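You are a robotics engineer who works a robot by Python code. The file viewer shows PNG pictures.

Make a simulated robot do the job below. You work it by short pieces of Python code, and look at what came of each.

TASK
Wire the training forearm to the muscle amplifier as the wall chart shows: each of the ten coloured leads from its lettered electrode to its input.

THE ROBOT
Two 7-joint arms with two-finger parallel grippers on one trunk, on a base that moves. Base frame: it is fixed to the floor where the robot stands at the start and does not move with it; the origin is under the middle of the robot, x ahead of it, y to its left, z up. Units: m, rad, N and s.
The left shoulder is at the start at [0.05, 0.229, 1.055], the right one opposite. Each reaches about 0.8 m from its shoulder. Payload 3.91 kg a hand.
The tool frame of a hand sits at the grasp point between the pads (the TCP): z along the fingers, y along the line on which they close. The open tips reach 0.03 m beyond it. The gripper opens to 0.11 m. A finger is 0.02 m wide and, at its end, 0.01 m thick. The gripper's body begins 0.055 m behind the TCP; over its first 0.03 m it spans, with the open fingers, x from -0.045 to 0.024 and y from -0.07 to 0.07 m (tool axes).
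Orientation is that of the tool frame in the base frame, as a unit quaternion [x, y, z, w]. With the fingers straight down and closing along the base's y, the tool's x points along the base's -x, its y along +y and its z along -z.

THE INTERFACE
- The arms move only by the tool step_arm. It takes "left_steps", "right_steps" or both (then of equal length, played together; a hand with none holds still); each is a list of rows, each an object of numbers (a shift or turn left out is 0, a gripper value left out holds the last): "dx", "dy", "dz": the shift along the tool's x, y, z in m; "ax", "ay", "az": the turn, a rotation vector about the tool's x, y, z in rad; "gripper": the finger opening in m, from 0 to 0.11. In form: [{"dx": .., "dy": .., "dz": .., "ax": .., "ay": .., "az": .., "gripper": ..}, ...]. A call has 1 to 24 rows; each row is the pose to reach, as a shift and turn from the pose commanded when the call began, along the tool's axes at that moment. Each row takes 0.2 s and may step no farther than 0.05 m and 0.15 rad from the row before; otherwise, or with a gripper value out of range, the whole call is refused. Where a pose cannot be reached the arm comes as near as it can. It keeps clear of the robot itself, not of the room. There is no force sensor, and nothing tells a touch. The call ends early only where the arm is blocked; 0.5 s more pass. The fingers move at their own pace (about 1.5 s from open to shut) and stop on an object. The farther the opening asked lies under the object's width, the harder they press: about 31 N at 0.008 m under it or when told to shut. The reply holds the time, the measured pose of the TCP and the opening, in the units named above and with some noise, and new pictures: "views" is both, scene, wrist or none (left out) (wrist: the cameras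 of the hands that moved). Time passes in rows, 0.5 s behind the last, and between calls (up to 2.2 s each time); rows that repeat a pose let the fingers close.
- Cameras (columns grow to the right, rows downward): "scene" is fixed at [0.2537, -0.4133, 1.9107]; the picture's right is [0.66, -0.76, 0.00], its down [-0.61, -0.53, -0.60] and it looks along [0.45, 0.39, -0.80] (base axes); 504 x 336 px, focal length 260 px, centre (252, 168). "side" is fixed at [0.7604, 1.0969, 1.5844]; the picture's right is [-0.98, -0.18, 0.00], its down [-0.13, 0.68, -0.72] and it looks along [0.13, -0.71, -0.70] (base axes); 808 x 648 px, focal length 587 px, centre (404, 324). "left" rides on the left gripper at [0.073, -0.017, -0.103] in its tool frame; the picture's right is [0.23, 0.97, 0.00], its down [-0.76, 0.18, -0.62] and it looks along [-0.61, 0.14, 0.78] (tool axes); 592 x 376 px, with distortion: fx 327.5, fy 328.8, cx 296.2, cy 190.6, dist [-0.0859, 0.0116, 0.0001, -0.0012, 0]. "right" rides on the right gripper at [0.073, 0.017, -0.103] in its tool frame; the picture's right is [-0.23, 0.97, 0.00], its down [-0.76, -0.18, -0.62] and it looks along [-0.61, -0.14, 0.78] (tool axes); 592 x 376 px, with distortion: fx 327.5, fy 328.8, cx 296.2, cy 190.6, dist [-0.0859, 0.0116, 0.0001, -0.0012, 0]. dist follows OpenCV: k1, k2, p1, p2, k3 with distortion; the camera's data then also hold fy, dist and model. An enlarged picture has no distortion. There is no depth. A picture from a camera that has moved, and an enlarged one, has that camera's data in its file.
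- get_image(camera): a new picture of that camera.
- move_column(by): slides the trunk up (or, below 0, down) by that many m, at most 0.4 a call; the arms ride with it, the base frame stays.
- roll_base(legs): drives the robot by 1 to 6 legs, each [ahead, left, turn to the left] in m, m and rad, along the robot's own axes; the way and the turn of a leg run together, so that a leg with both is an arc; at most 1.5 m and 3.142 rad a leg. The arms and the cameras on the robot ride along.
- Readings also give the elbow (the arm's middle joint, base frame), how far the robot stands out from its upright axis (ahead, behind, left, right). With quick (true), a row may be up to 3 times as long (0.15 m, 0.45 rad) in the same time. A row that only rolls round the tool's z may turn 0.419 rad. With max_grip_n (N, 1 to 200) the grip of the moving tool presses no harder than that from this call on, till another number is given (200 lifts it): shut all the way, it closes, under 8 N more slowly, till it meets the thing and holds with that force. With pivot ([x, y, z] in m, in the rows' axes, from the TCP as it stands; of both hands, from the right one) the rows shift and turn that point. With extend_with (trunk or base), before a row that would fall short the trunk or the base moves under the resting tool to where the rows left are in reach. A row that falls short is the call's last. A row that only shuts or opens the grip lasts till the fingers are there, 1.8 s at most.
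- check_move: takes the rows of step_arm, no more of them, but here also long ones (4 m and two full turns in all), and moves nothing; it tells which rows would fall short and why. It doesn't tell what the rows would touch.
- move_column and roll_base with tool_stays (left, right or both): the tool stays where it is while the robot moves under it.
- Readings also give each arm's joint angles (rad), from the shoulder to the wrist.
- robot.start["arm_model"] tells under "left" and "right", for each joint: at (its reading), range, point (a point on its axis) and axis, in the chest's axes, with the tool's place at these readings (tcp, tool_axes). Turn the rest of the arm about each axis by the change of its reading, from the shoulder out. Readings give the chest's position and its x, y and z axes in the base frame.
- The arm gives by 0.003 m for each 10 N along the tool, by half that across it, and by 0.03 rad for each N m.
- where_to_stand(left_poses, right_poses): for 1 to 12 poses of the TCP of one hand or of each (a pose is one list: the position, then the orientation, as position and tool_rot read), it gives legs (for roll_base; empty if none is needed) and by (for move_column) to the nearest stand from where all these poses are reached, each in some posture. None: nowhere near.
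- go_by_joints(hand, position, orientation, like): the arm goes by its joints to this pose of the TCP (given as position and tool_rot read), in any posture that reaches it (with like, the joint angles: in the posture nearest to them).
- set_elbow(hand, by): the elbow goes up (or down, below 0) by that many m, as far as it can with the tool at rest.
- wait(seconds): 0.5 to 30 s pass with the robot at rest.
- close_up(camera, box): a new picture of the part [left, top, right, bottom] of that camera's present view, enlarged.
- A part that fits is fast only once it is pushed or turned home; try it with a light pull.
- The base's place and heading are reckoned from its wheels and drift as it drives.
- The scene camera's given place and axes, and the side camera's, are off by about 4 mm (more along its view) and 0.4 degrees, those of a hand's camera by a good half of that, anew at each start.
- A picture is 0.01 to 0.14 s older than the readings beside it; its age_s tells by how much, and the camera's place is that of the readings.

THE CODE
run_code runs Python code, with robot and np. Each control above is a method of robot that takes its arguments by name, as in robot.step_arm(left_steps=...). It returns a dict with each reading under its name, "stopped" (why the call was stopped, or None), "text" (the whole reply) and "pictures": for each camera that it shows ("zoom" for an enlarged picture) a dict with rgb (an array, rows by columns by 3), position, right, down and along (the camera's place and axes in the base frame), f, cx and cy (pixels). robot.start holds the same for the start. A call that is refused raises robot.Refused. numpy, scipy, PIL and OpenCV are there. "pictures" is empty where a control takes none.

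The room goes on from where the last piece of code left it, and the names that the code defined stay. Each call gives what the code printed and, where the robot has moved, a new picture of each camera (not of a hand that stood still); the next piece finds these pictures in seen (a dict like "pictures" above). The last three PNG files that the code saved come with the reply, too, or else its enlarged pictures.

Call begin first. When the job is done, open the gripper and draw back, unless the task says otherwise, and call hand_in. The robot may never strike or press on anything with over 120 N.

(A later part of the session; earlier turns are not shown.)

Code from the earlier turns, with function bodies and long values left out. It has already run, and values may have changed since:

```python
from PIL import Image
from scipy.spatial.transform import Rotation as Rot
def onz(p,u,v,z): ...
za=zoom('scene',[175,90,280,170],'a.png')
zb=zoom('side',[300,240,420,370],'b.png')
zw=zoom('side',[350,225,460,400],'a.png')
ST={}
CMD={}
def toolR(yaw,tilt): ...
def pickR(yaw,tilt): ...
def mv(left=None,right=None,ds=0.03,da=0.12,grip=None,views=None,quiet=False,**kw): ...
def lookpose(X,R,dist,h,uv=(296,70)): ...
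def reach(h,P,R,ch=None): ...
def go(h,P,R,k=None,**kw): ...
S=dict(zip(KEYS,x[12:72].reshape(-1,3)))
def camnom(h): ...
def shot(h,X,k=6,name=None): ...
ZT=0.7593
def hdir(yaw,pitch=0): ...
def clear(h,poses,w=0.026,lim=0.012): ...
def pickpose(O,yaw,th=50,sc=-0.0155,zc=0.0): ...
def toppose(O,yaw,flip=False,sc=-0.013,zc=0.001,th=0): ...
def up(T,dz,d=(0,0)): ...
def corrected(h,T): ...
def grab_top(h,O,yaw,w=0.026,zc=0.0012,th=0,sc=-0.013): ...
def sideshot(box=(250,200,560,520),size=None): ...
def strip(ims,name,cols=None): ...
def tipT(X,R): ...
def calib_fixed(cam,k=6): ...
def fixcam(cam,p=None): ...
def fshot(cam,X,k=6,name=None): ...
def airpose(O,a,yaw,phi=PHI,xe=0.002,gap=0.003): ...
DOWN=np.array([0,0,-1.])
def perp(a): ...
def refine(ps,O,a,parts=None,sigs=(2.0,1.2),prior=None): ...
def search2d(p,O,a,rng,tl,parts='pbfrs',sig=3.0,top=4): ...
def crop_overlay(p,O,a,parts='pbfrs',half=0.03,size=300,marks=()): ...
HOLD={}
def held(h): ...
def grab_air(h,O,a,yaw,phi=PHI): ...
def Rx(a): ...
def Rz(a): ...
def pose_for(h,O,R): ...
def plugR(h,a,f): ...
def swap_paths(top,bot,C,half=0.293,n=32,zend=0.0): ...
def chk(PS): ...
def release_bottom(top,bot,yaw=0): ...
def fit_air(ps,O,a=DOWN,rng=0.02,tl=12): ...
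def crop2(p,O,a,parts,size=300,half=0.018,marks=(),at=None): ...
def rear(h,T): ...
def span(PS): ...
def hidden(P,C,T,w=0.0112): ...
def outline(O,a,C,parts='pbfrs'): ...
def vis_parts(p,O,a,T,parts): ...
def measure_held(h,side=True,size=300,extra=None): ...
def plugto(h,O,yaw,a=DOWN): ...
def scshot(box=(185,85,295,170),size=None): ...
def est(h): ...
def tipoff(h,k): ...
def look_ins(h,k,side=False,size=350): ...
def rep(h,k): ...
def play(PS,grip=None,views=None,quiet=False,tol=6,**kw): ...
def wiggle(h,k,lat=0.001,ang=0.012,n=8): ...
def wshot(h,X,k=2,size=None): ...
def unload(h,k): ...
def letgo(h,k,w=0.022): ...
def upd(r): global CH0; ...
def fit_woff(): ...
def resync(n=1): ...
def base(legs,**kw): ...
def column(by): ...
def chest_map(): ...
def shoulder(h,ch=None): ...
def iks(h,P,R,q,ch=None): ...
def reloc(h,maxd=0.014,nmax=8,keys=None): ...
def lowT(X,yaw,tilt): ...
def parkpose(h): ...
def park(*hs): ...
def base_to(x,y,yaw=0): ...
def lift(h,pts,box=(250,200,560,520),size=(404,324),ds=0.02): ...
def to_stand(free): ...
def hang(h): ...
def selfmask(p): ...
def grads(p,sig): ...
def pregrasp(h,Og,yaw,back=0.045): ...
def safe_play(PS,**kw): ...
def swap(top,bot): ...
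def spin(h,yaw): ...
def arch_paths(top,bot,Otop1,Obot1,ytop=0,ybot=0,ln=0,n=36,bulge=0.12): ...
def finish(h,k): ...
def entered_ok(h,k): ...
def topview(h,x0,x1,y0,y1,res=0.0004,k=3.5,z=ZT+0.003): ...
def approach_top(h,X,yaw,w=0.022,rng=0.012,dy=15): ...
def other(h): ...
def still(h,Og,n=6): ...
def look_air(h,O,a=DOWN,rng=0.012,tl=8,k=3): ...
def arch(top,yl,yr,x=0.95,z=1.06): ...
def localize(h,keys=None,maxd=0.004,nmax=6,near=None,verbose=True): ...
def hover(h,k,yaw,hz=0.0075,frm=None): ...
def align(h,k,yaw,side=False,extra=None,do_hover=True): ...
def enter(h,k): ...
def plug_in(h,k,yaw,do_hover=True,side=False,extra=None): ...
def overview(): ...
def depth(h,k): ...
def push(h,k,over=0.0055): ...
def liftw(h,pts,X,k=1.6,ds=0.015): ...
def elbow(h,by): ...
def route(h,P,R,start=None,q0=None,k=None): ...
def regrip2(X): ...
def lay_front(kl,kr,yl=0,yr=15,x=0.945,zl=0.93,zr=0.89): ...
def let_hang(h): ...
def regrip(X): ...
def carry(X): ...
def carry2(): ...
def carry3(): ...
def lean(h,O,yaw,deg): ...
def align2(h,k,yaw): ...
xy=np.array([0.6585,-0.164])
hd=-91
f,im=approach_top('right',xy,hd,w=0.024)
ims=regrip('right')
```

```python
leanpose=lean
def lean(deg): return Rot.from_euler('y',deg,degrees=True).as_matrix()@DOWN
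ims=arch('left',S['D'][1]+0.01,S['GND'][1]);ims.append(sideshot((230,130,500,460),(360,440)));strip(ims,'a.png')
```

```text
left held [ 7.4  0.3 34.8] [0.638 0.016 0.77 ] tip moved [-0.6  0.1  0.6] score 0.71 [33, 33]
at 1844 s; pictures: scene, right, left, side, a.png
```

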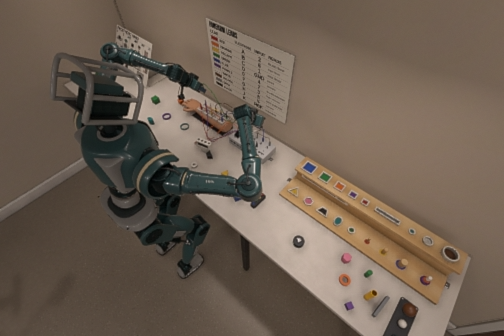

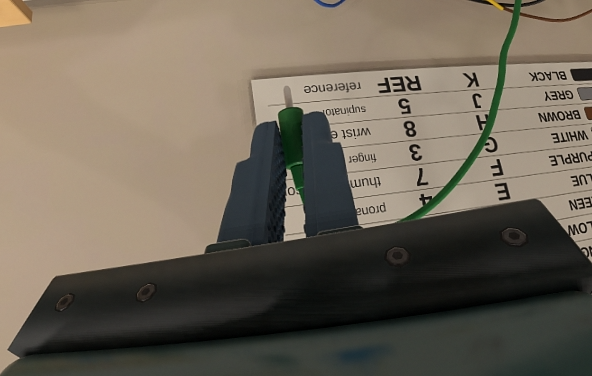

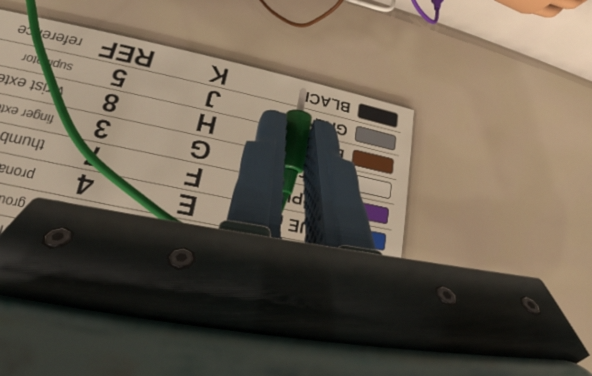

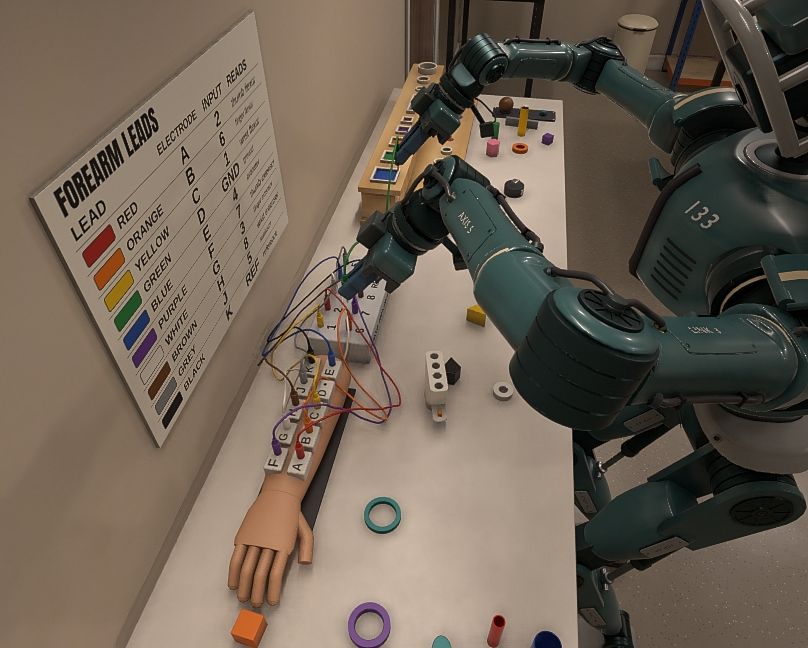

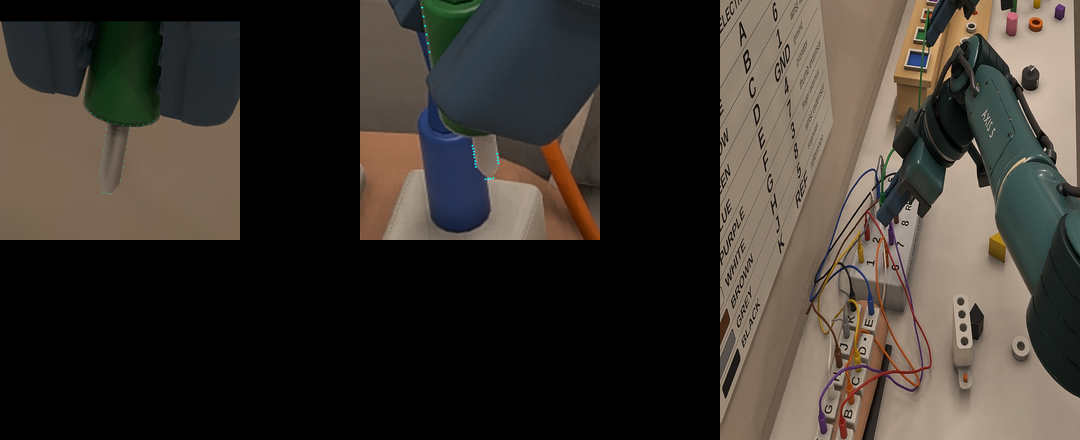

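```python
mv(left=plugto('left',[0.96,S['D'][1],0.96],0),right=plugto('right',[0.955,S['GND'][1]-0.005,0.92],12),ds=0.015,quiet=True)
mv(left=plugto('left',[0.998,S['D'][1],0.90],0),right=plugto('right',[0.99,S['GND'][1]-0.005,0.88],12),ds=0.01,quiet=True)
ims=[wshot('left',S['D']+[0,0,0.03],1.8,(700,445))]
mv(left=plugto('left',[1.002,S['D'][1],0.875],0),ds=0.005,quiet=True)
ims.append(wshot('left',S['D']+[0,0,0.02],1.8,(700,445)));strip(ims,'a.png')
```

```text
at 1850 s; pictures: scene, right, left, side, a.png
```

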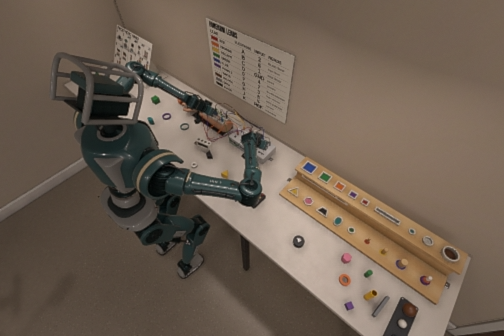

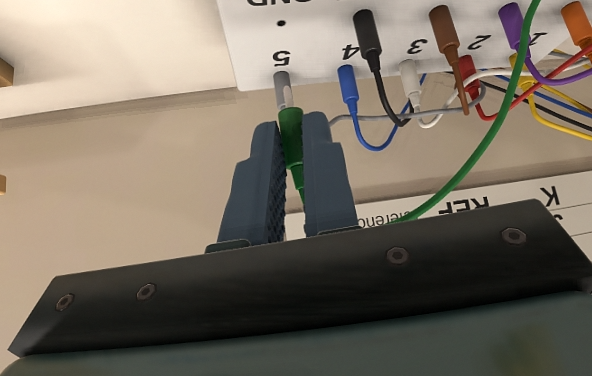

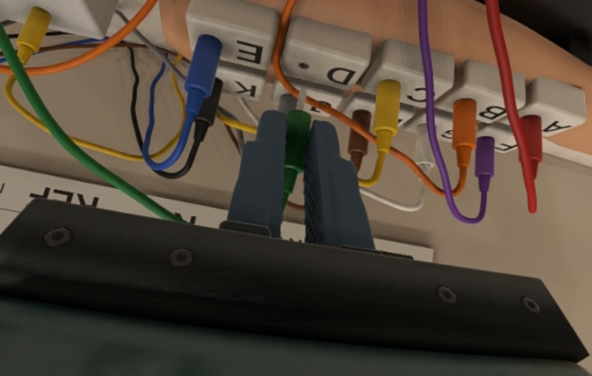

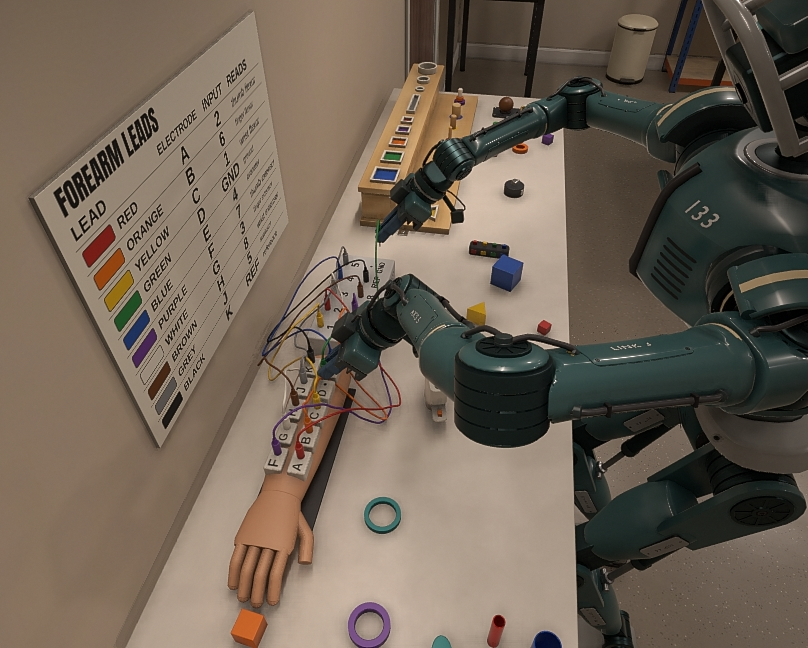

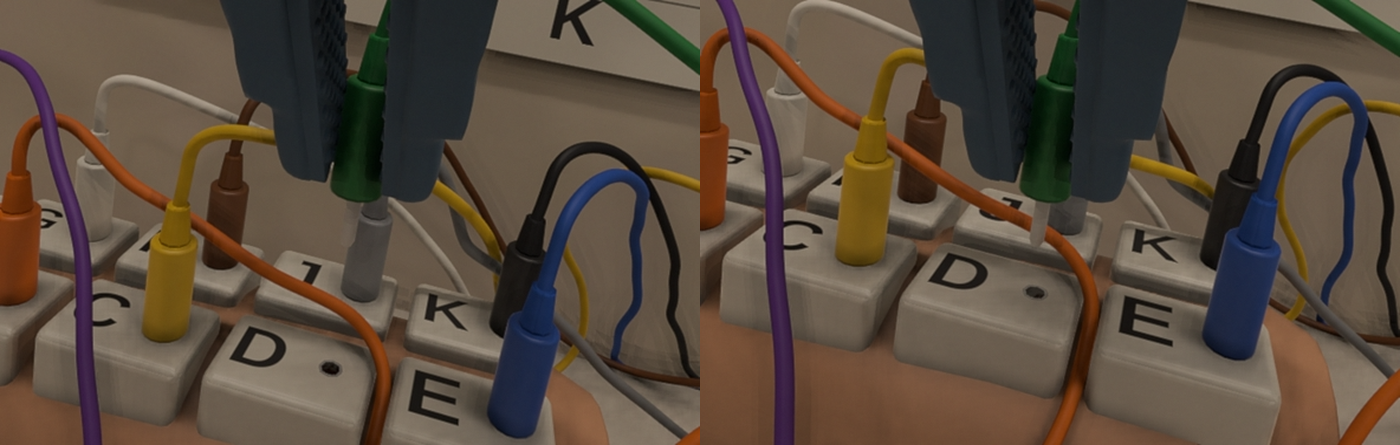

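```python
ims=align('left','D',0,do_hover=False)
ims+=enter('left','D');print(entered_ok('left','D'));ims.append(wshot('left',S['D']+[0,0,0.015],2.5,(472,300)));strip(ims,'a.png')
```

```text
left loc ['D'] [ 0.1 -0.3  0.2 -0.1 -0.1 -0. ] res 0.1
left held [ 7.4  0.2 34.9] [0.625 0.012 0.78 ] tip moved [ 0.2 -0.1 -0. ] score 0.82 [32]
off [[0.1, -1.7, 7.2], [0.4, 0.3, 4.3]] [-1.1 -0.2  2.5]
no holes seen
entered [-0.21  0.35 -3.07]
True
at 1853 s; pictures: scene, left, side, a.png
```

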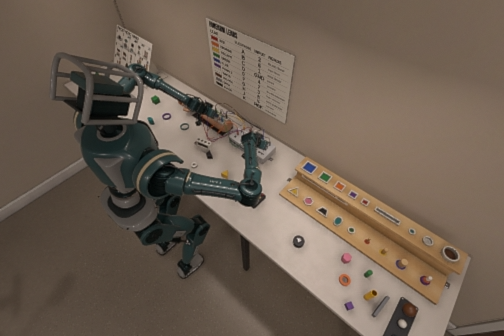

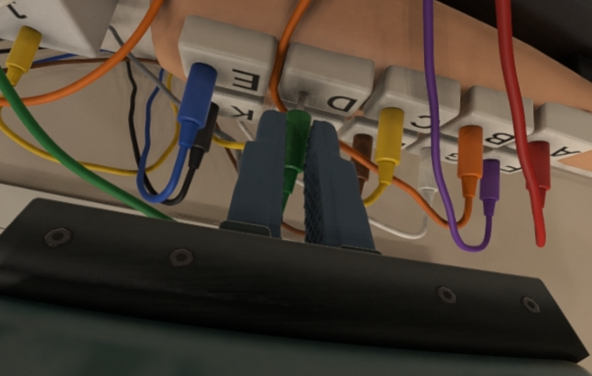

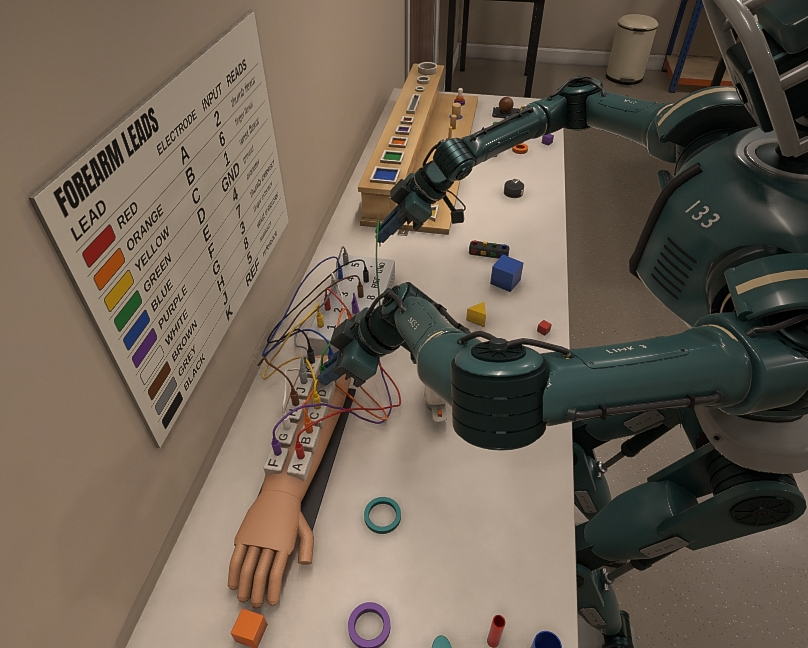

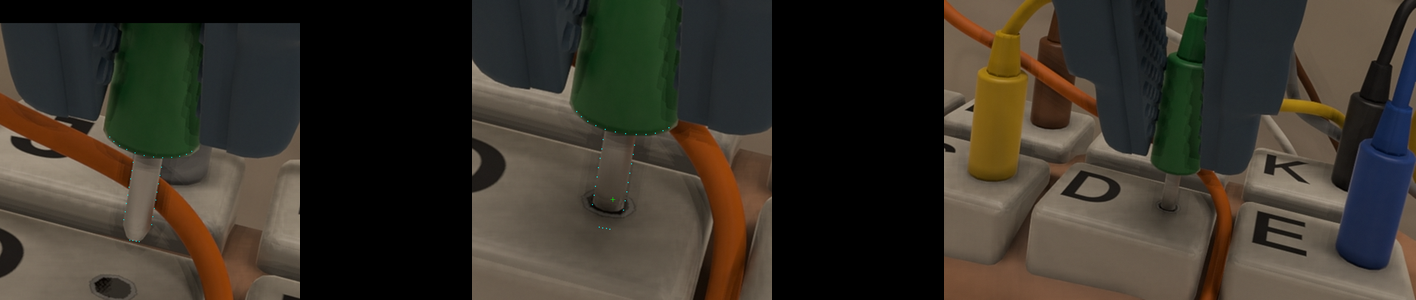

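```python
dz=push('left','D',0.0055)
ims=look_ins('left','D',size=350);ims.append(wshot('left',S['D']+[0,0,0.01],3,(550,350)));strip(ims,'a.png')
```

```text
no holes seen
push 0.0055 [  0.64  -0.47 -14.49] -14.17 0
at 1858 s; pictures: scene, left, side, a.png
```

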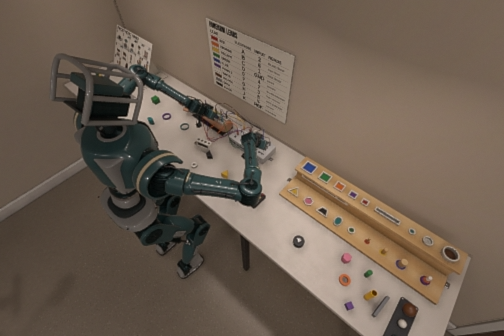

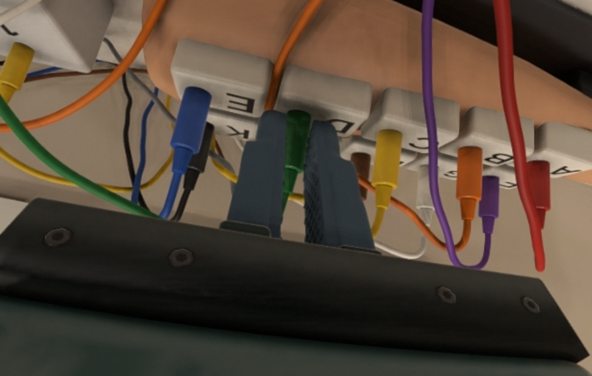

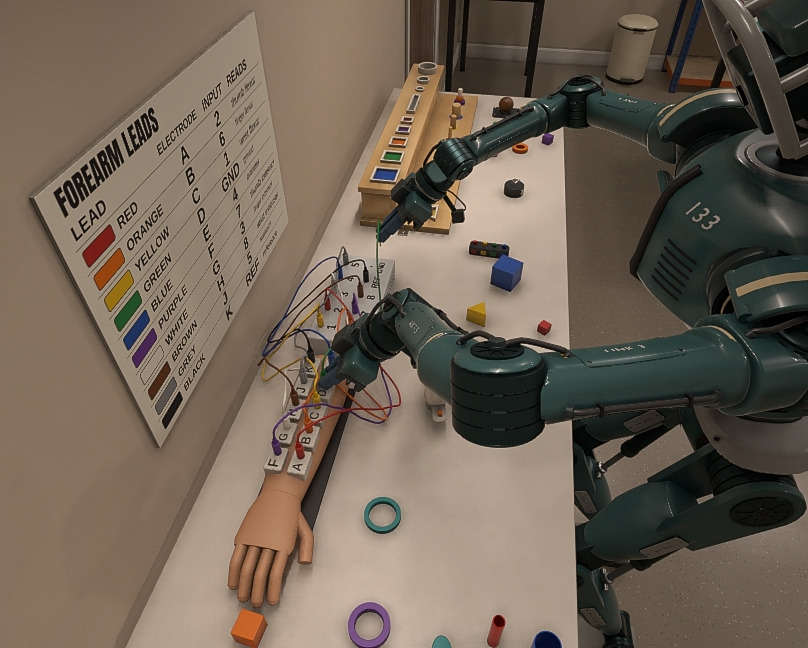

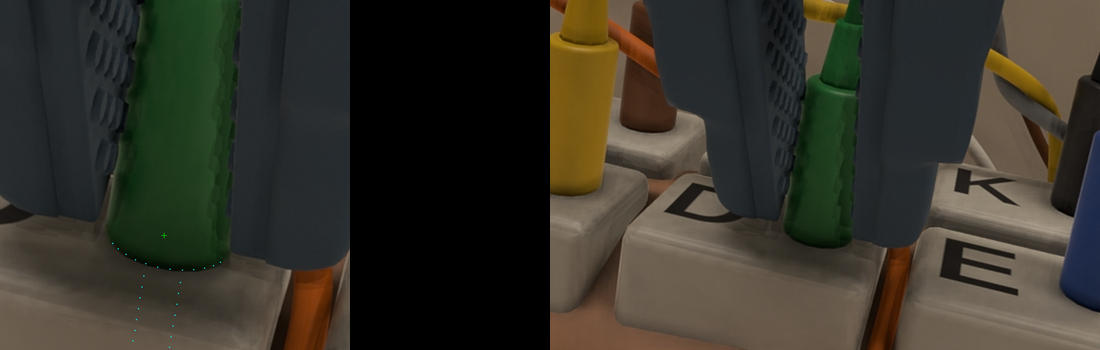

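```python
ims=unload('left','D')+letgo('left','D');park('left')
ims+=align('right','GND',12,side=True)
ims+=enter('right','GND');print(entered_ok('right','GND'));strip(ims,'a.png')
```

```text
no holes seen
light pull [ -0.17   0.24 -14.47]
no holes seen
right loc ['GND'] [-0.3 -0.2 -0.7 -0.1  0.1 -0. ] res 0.1
right held [ 8.   0.3 38.2] [ 0.642 -0.002  0.767] tip moved [ 1.1  0.1 -0.5] score 0.76 [38, 38]
off [[0.4, 0.1, 5.7], [0.7, 0.1, 4.1]] [0.9 0.2 1.9]
no holes seen
entered [ 0.18 -0.16 -0.99]
no holes seen
after circling [ 0.55 -0.92 -2.76]
True
at 1874 s; pictures: scene, right, left, side, a.png
```

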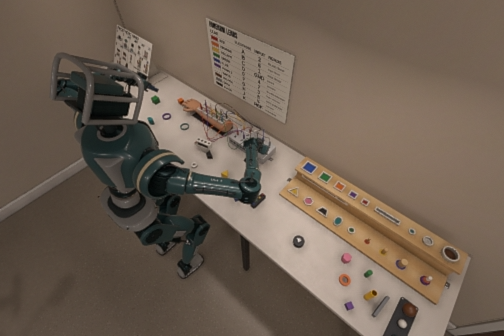

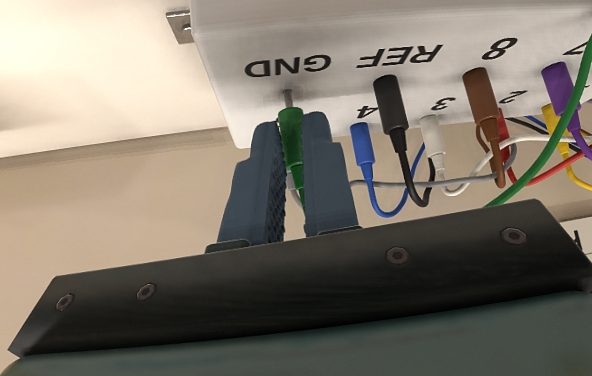

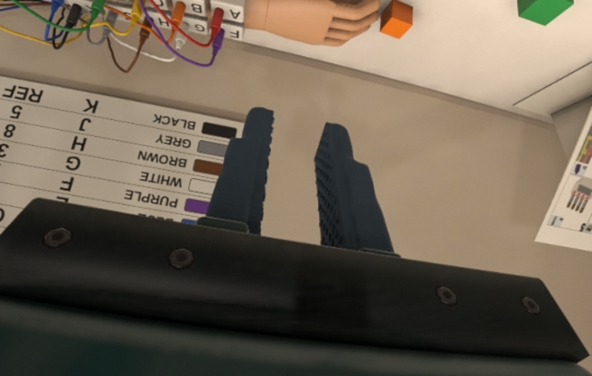

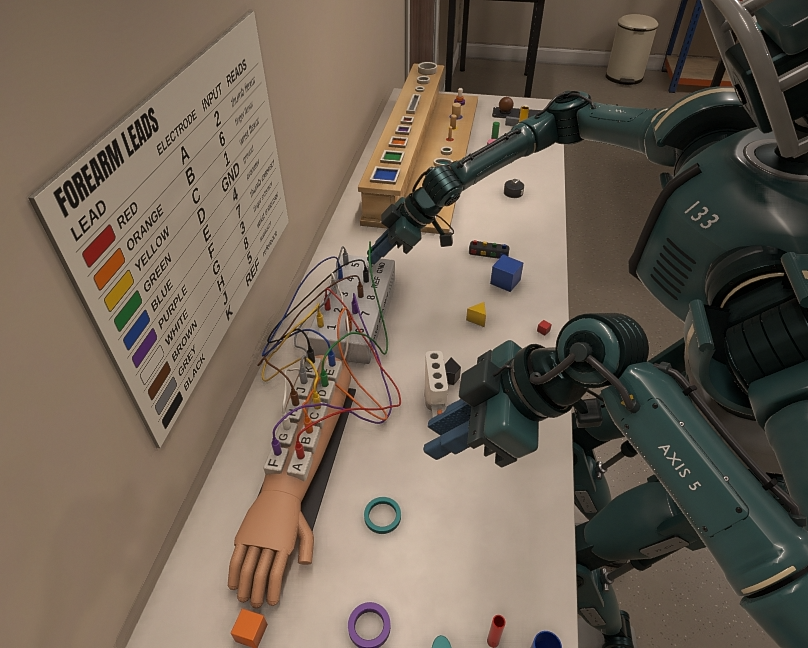

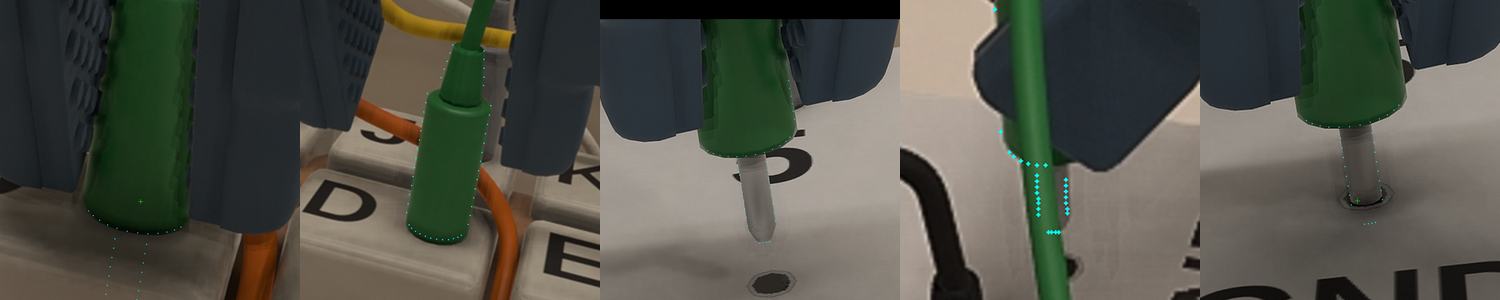

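```python
dz=push('right','GND',0.0055)
ims=look_ins('right','GND',size=350);ims.append(wshot('right',S['GND']+[0,0,0.01],3,(550,350)));strip(ims,'a.png')
```

```text
no holes seen
push 0.0055 [  1.34  -0.48 -14.59] -13.99 0
at 1879 s; pictures: scene, right, side, a.png
```

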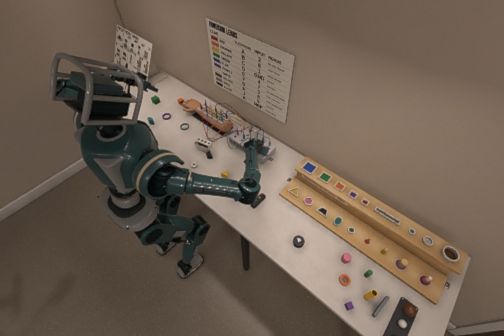

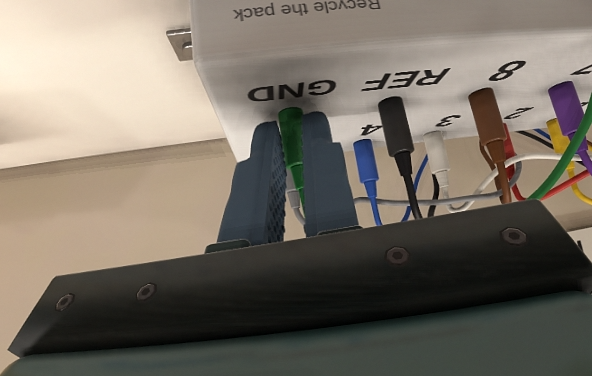

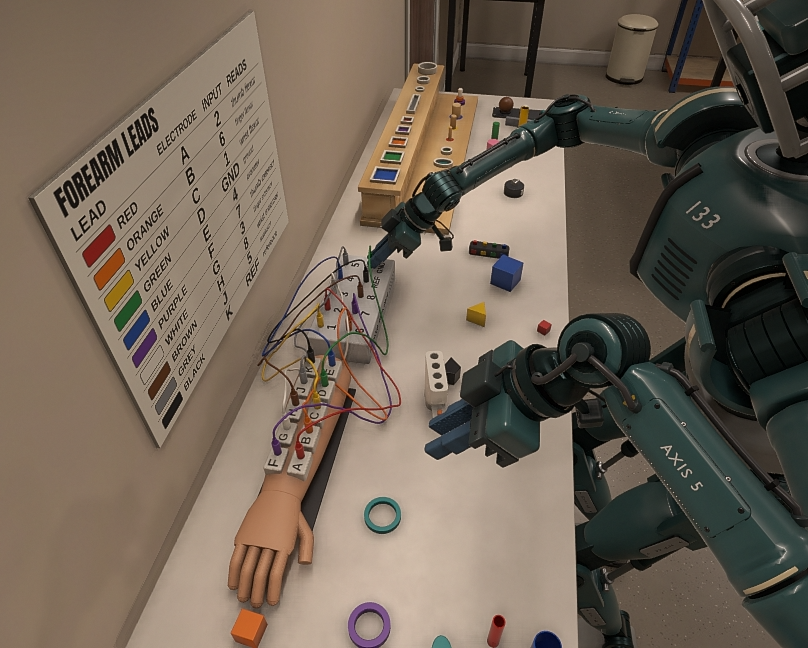

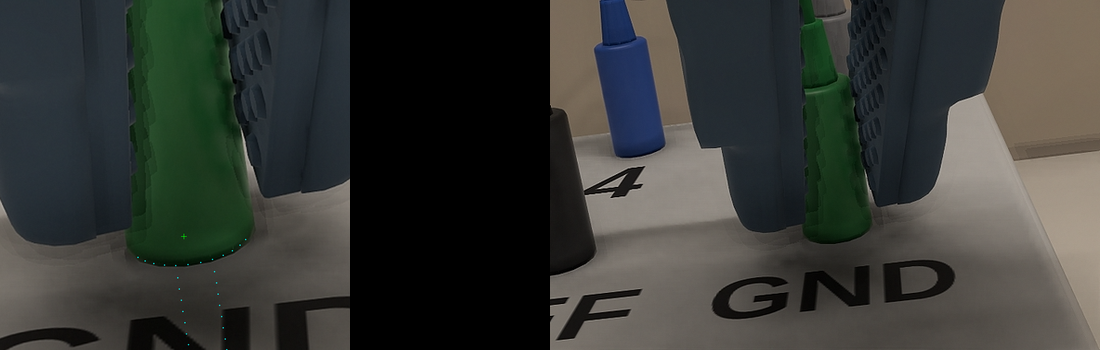

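```python
dz=push('right','GND',0.0065)
ims=unload('right','GND')+letgo('right','GND');strip(ims,'a.png');overview()
for n in ['zw','zb','za']:
    z=globals()[n];print(n,type(z),z.keys() if isinstance(z,dict) else '', z['rgb'].shape if isinstance(z,dict) and 'rgb' in z else '')
```

```text
no holes seen
push 0.0065 [  1.67   0.12 -14.38] -13.55 0
no holes seen
push 0.0075 [  1.9   -0.1  -13.89] -12.97 0
no holes seen
push 0.0085 [  1.52  -0.18 -14.51] -13.78 0
no holes seen
push 0.0095 [  2.19  -0.15 -14.5 ] -13.45 0
no holes seen
light pull [  0.25   0.02 -14.57]
no holes seen
zw <class 'dict'> dict_keys(['position', 'right', 'down', 'along', 'f', 'cx', 'cy', 'age_s', 'rgb']) (648, 808, 3)
zb <class 'dict'> dict_keys(['position', 'right', 'down', 'along', 'f', 'cx', 'cy', 'age_s', 'rgb']) (648, 808, 3)
za <class 'dict'> dict_keys(['position', 'right', 'down', 'along', 'f', 'cx', 'cy', 'age_s', 'rgb']) (336, 504, 3)
at 1904 s; pictures: scene, right, side, a.png, b.png
```

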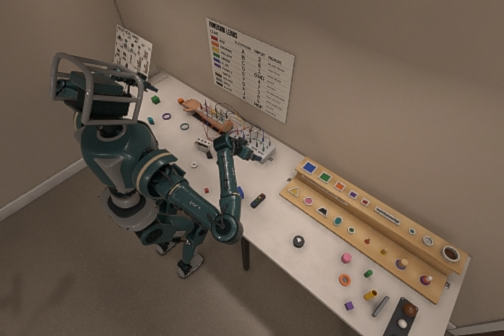

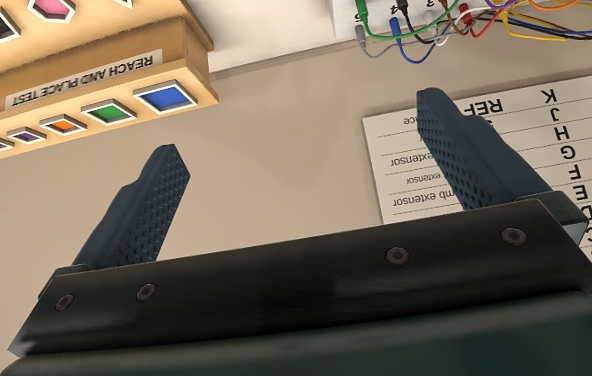

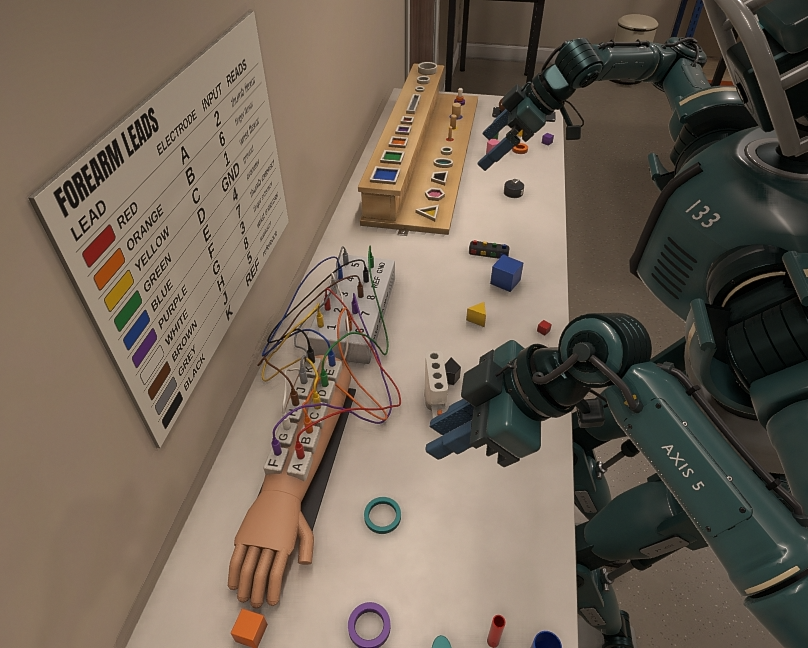

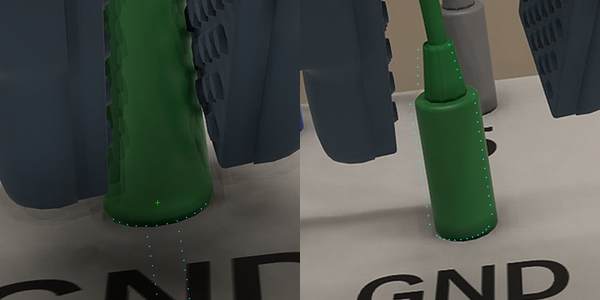

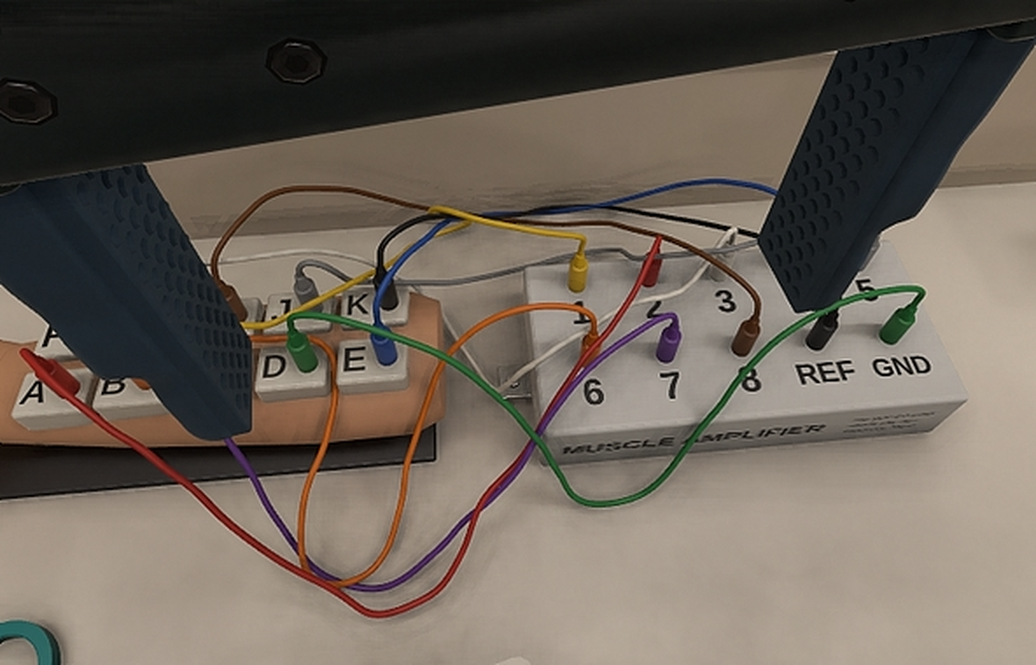

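```python
st=robot.start['pictures'];print(st.keys())
strip([Image.fromarray(zw['rgb']),Image.fromarray(zb['rgb'])],'a.png')
Image.fromarray(za['rgb']).resize((1008,672),Image.LANCZOS).save('c.png')
for z in (zw,zb,za):print(z['position'],z['f'],z['cx'],z['cy'],z['along'])
```

```text
dict_keys(['scene', 'right', 'left', 'side'])
[0.7604 1.0969 1.5844] 2174.2 400.3 366.6 [ 0.1327 -0.7056 -0.6961]
[0.7604 1.0969 1.5844] 2926.8 623.3 418.7 [ 0.1327 -0.7056 -0.6961]
[ 0.2537 -0.4133  1.9107] 1093.8 354.9 327.6 [ 0.451   0.3914 -0.8021]
at 1904 s; pictures: a.png, c.png
```

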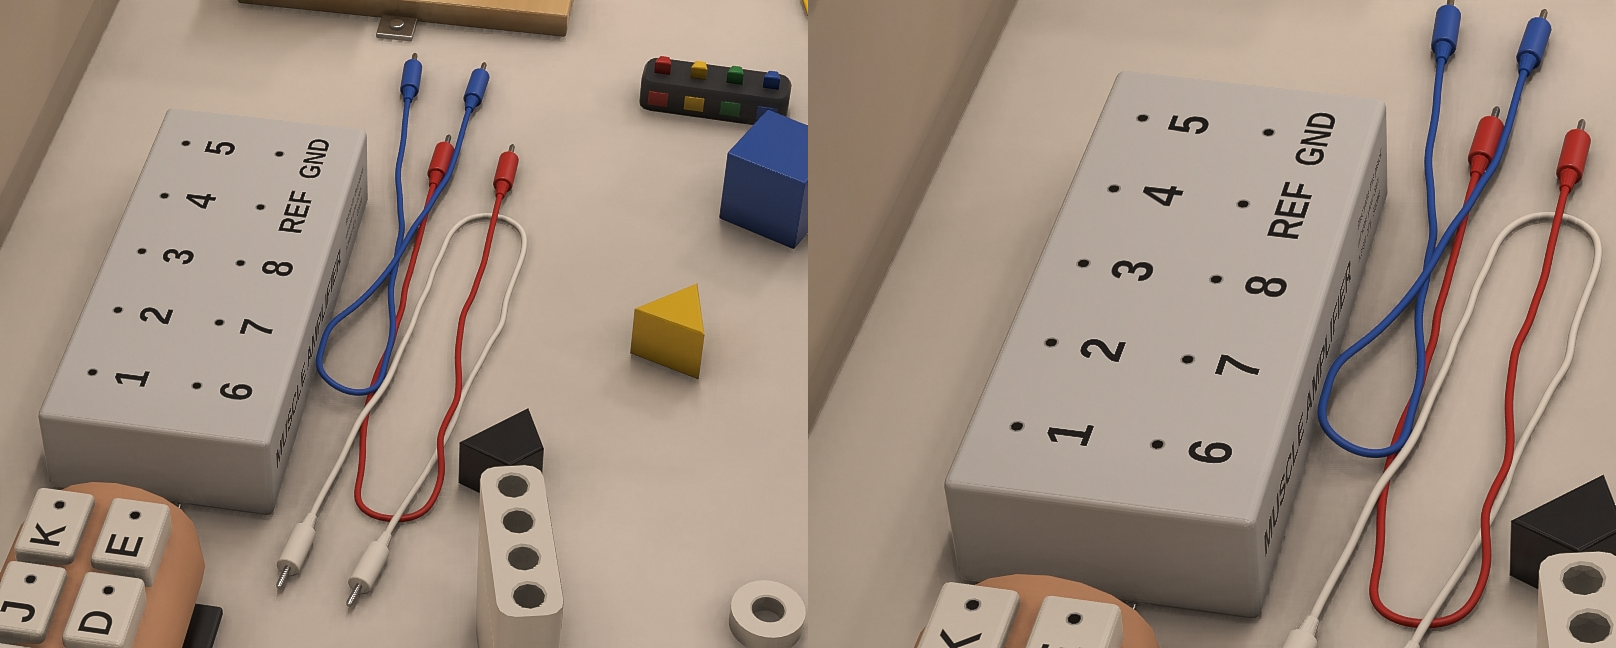

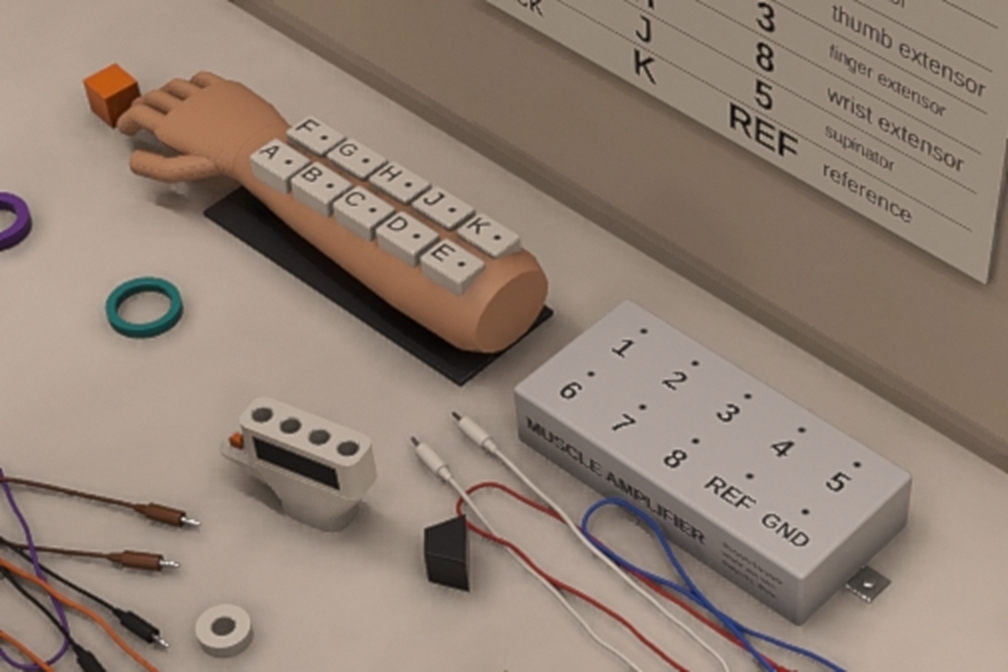

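```python
def samezoom(cam,z):
    s=robot.start['pictures'][cam];k=z['f']/s['f'];H,W=z['rgb'].shape[:2];l=s['cx']-z['cx']/k;t=s['cy']-z['cy']/k
    return robot.close_up(camera=cam,box=[float(l),float(t),float(l+W/k),float(t+H/k)])['pictures']['zoom']
Xb=np.array([0.80,0.365,0.785])
zn=samezoom('side',zw);print(zn['f'],zn['cx'],zn['cy'])
bx=(420,380,640,648)
strip([Image.fromarray(zw['rgb']).crop(bx).resize((660,804),Image.LANCZOS),Image.fromarray(zn['rgb']).crop(bx).resize((660,804),Image.LANCZOS)],'a.png')
go('right',*lookpose(Xb,toolR(35,-5),0.24,'right',(296,90)),grip={'right':0.11},quiet=True);print(CMD['right'][0])
pb1=shot('right',Xb,2.5);Image.fromarray(pb1['rgb']).resize((1184,760),Image.LANCZOS).save('c.png');print(pb1['rgb'].shape)
```

```text
2174.2 400.3 366.6
[0.7958 0.3647 0.9067]
(380, 592, 3)
at 1907 s; pictures: scene, right, side, a.png, c.png
```

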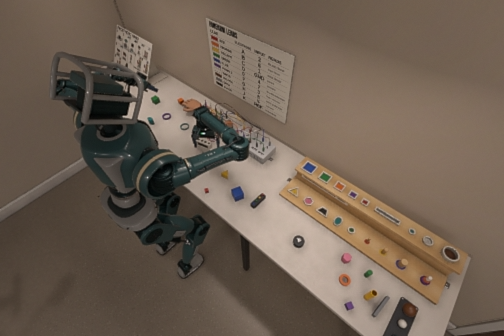

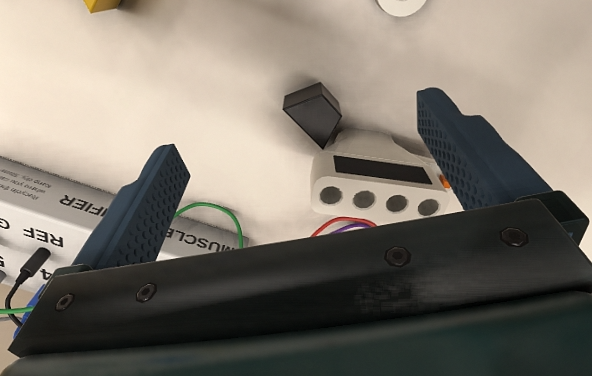

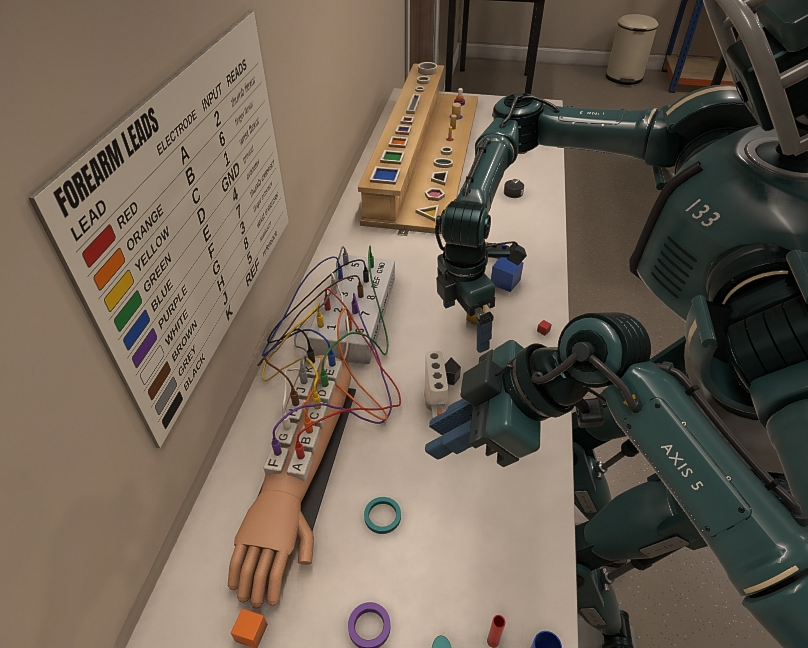

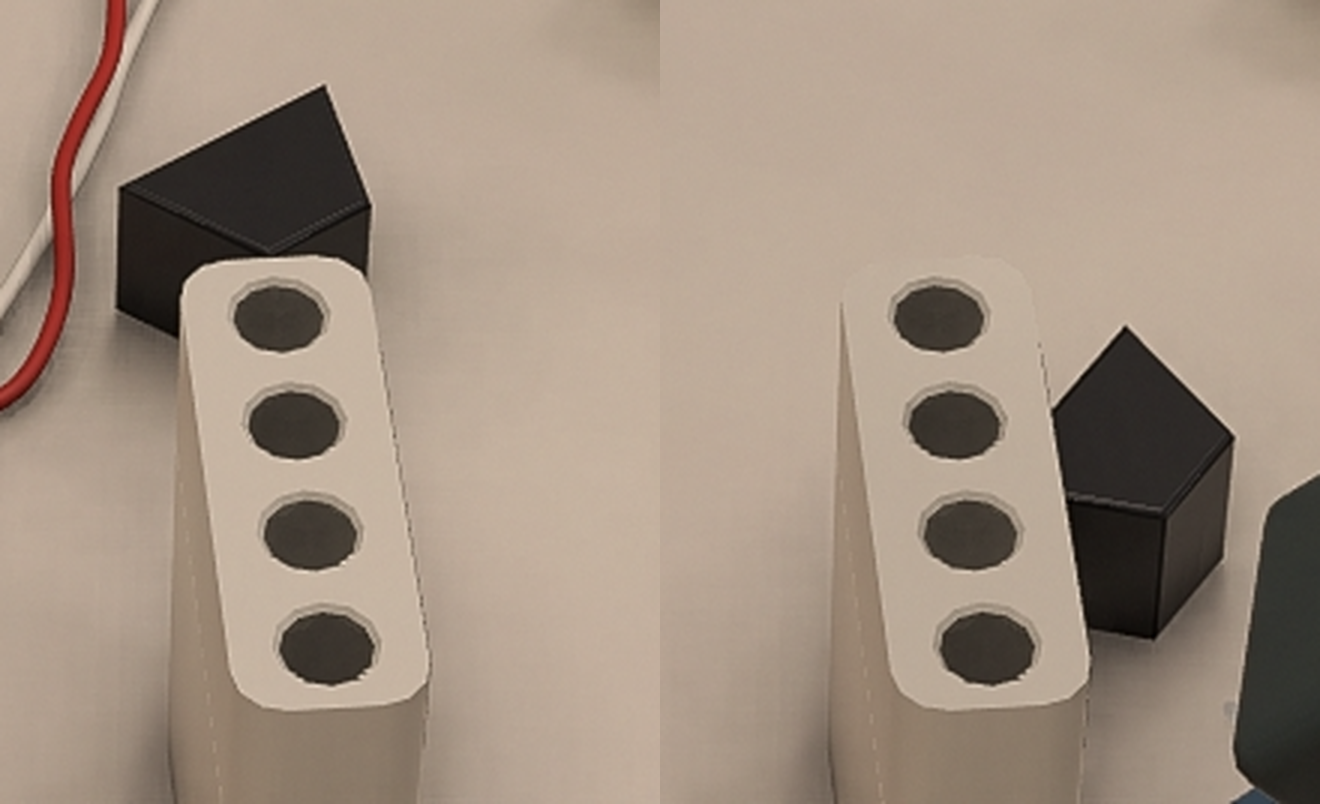

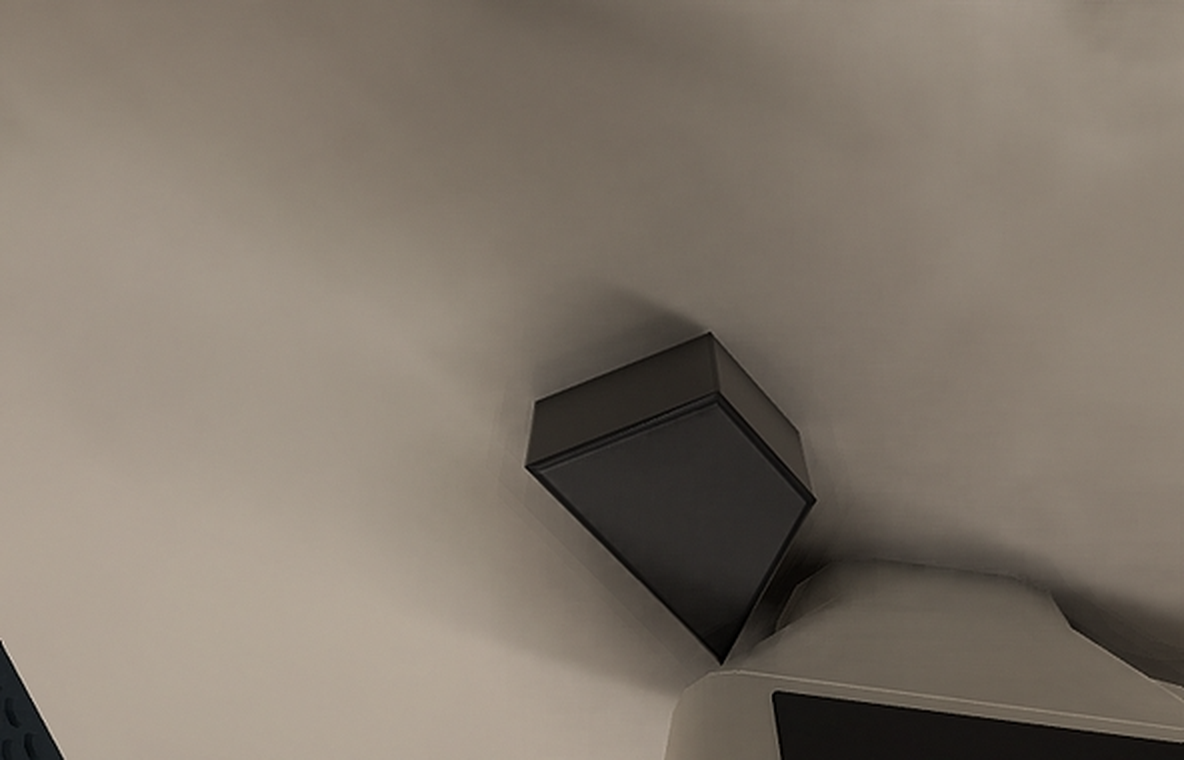

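```python
W={'a':(527,466),'b':(720,391),'c':(816,499),'d':(722,664)}
w2=lambda uv:(uv[0]/2-0.25,uv[1]/2-0.25)
s3=lambda uv:(420+uv[0]/3-0.33,380+uv[1]/3-0.33)
cs=fixcam('side',zn)
bot={k:onz(pb1,*w2(uv),ZT) for k,uv in {'a':(535,402),'b':(711,333)}.items()};print(bot)
for z in(0.785,0.789,0.793):
    print(z,{k:onz(pb1,*w2(uv),z)[:2].round(4).tolist() for k,uv in W.items()},{k:onz(cs,*s3(uv),z)[:2].round(4).tolist() for k,uv in {'a':(466,326),'b':(574,438),'c':(506,517)}.items()})
```

```text
{'a': array([0.8127, 0.3599, 0.7593]), 'b': array([0.7919, 0.3818, 0.7593])}
0.785 {'a': [0.8141, 0.3605], 'b': [0.7929, 0.3825], 'c': [0.8023, 0.4026], 'd': [0.8329, 0.401]} {'a': [0.8132, 0.3542], 'b': [0.7926, 0.376], 'c': [0.8016, 0.3951]}
0.789 {'a': [0.8126, 0.3602], 'b': [0.7918, 0.3818], 'c': [0.8011, 0.4016], 'd': [0.8311, 0.4]} {'a': [0.8129, 0.3579], 'b': [0.7924, 0.3796], 'c': [0.8014, 0.3986]}
0.793 {'a': [0.8112, 0.3599], 'b': [0.7908, 0.3811], 'c': [0.7998, 0.4005], 'd': [0.8293, 0.399]} {'a': [0.8127, 0.3616], 'b': [0.7923, 0.3832], 'c': [0.8012, 0.4021]}
at 1907 s; pictures: none, as the robot has not moved
```

```python
cur=np.array([onz(pb1,*w2(W[k]),0.7893)[:2] for k in 'abcd'])
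cs0=fixcam('side',zw);off=np.mean([cur[i]-onz(cs,*s3(uv),0.7893)[:2] for i,uv in enumerate([(466,326),(574,438),(506,517)])],0)
org=np.array([onz(cs0,*s3(uv),0.7893)[:2] for uv in [(326,86),(371,205),(270,253),(119,187)]])+off
def fit2(A,B):
    a,b=A-A.mean(0),B-B.mean(0);return np.degrees(np.arctan2((a[:,0]*b[:,1]-a[:,1]*b[:,0]).sum(),(a*b).sum())),B.mean(0)-A.mean(0)
dth,dxy=fit2(cur,org);print(cur.round(4),org.round(4),off,dth,dxy,np.linalg.norm(dxy))
print('device top',[onz(cs0,*s3(uv),0.838)[:2].round(4).tolist() for uv in [(183,268),(365,256),(430,700),(235,712)]])
u=cur[3]-cur[0];ya=np.degrees(np.arctan2(u[1],u[0]));G=np.r_[cur.mean(0),ZT+0.012]+hdir(ya)*0.002
Rb=toolR(ya,25);Tb=(G-Rb@[0,0,0.03],Rb);print(ya,Tb[0],reach('right',*Tb),clear('right',[Tb],0.04,0.02))
go('right',Tb[0]-Rb[:,2]*0.07,Rb,grip={'right':0.042},quiet=True)
mv(right=(Tb[0]-Rb[:,2]*0.03,Rb),ds=0.012,quiet=True)
strip([wshot('right',G,1.8,(700,445)),sideshot((400,300,520,420),(445,445))],'a.png')
```

```text
[[0.8125 0.3602]
 [0.7917 0.3817]
 [0.801  0.4015]
 [0.831  0.3999]] [[0.8431 0.3086]
 [0.8317 0.3354]
 [0.847  0.3495]
 [0.8745 0.3388]] [-0.0005  0.0022] -20.691394518612665 [ 0.04   -0.0528] 0.06623728412085973
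device top [[0.8554, 0.3987], [0.8275, 0.3911], [0.8059, 0.4791], [0.8341, 0.4864]]
65.12373741798828 [0.8046 0.3761 0.7985] 0.39311032982475663 {('tip', 'white'): -2.5, ('tip', 'blk'): -1.3, ('fing', 'white'): 6.6, ('fing', 'blk'): 1.0}
at 1910 s; pictures: scene, right, side, a.png
```

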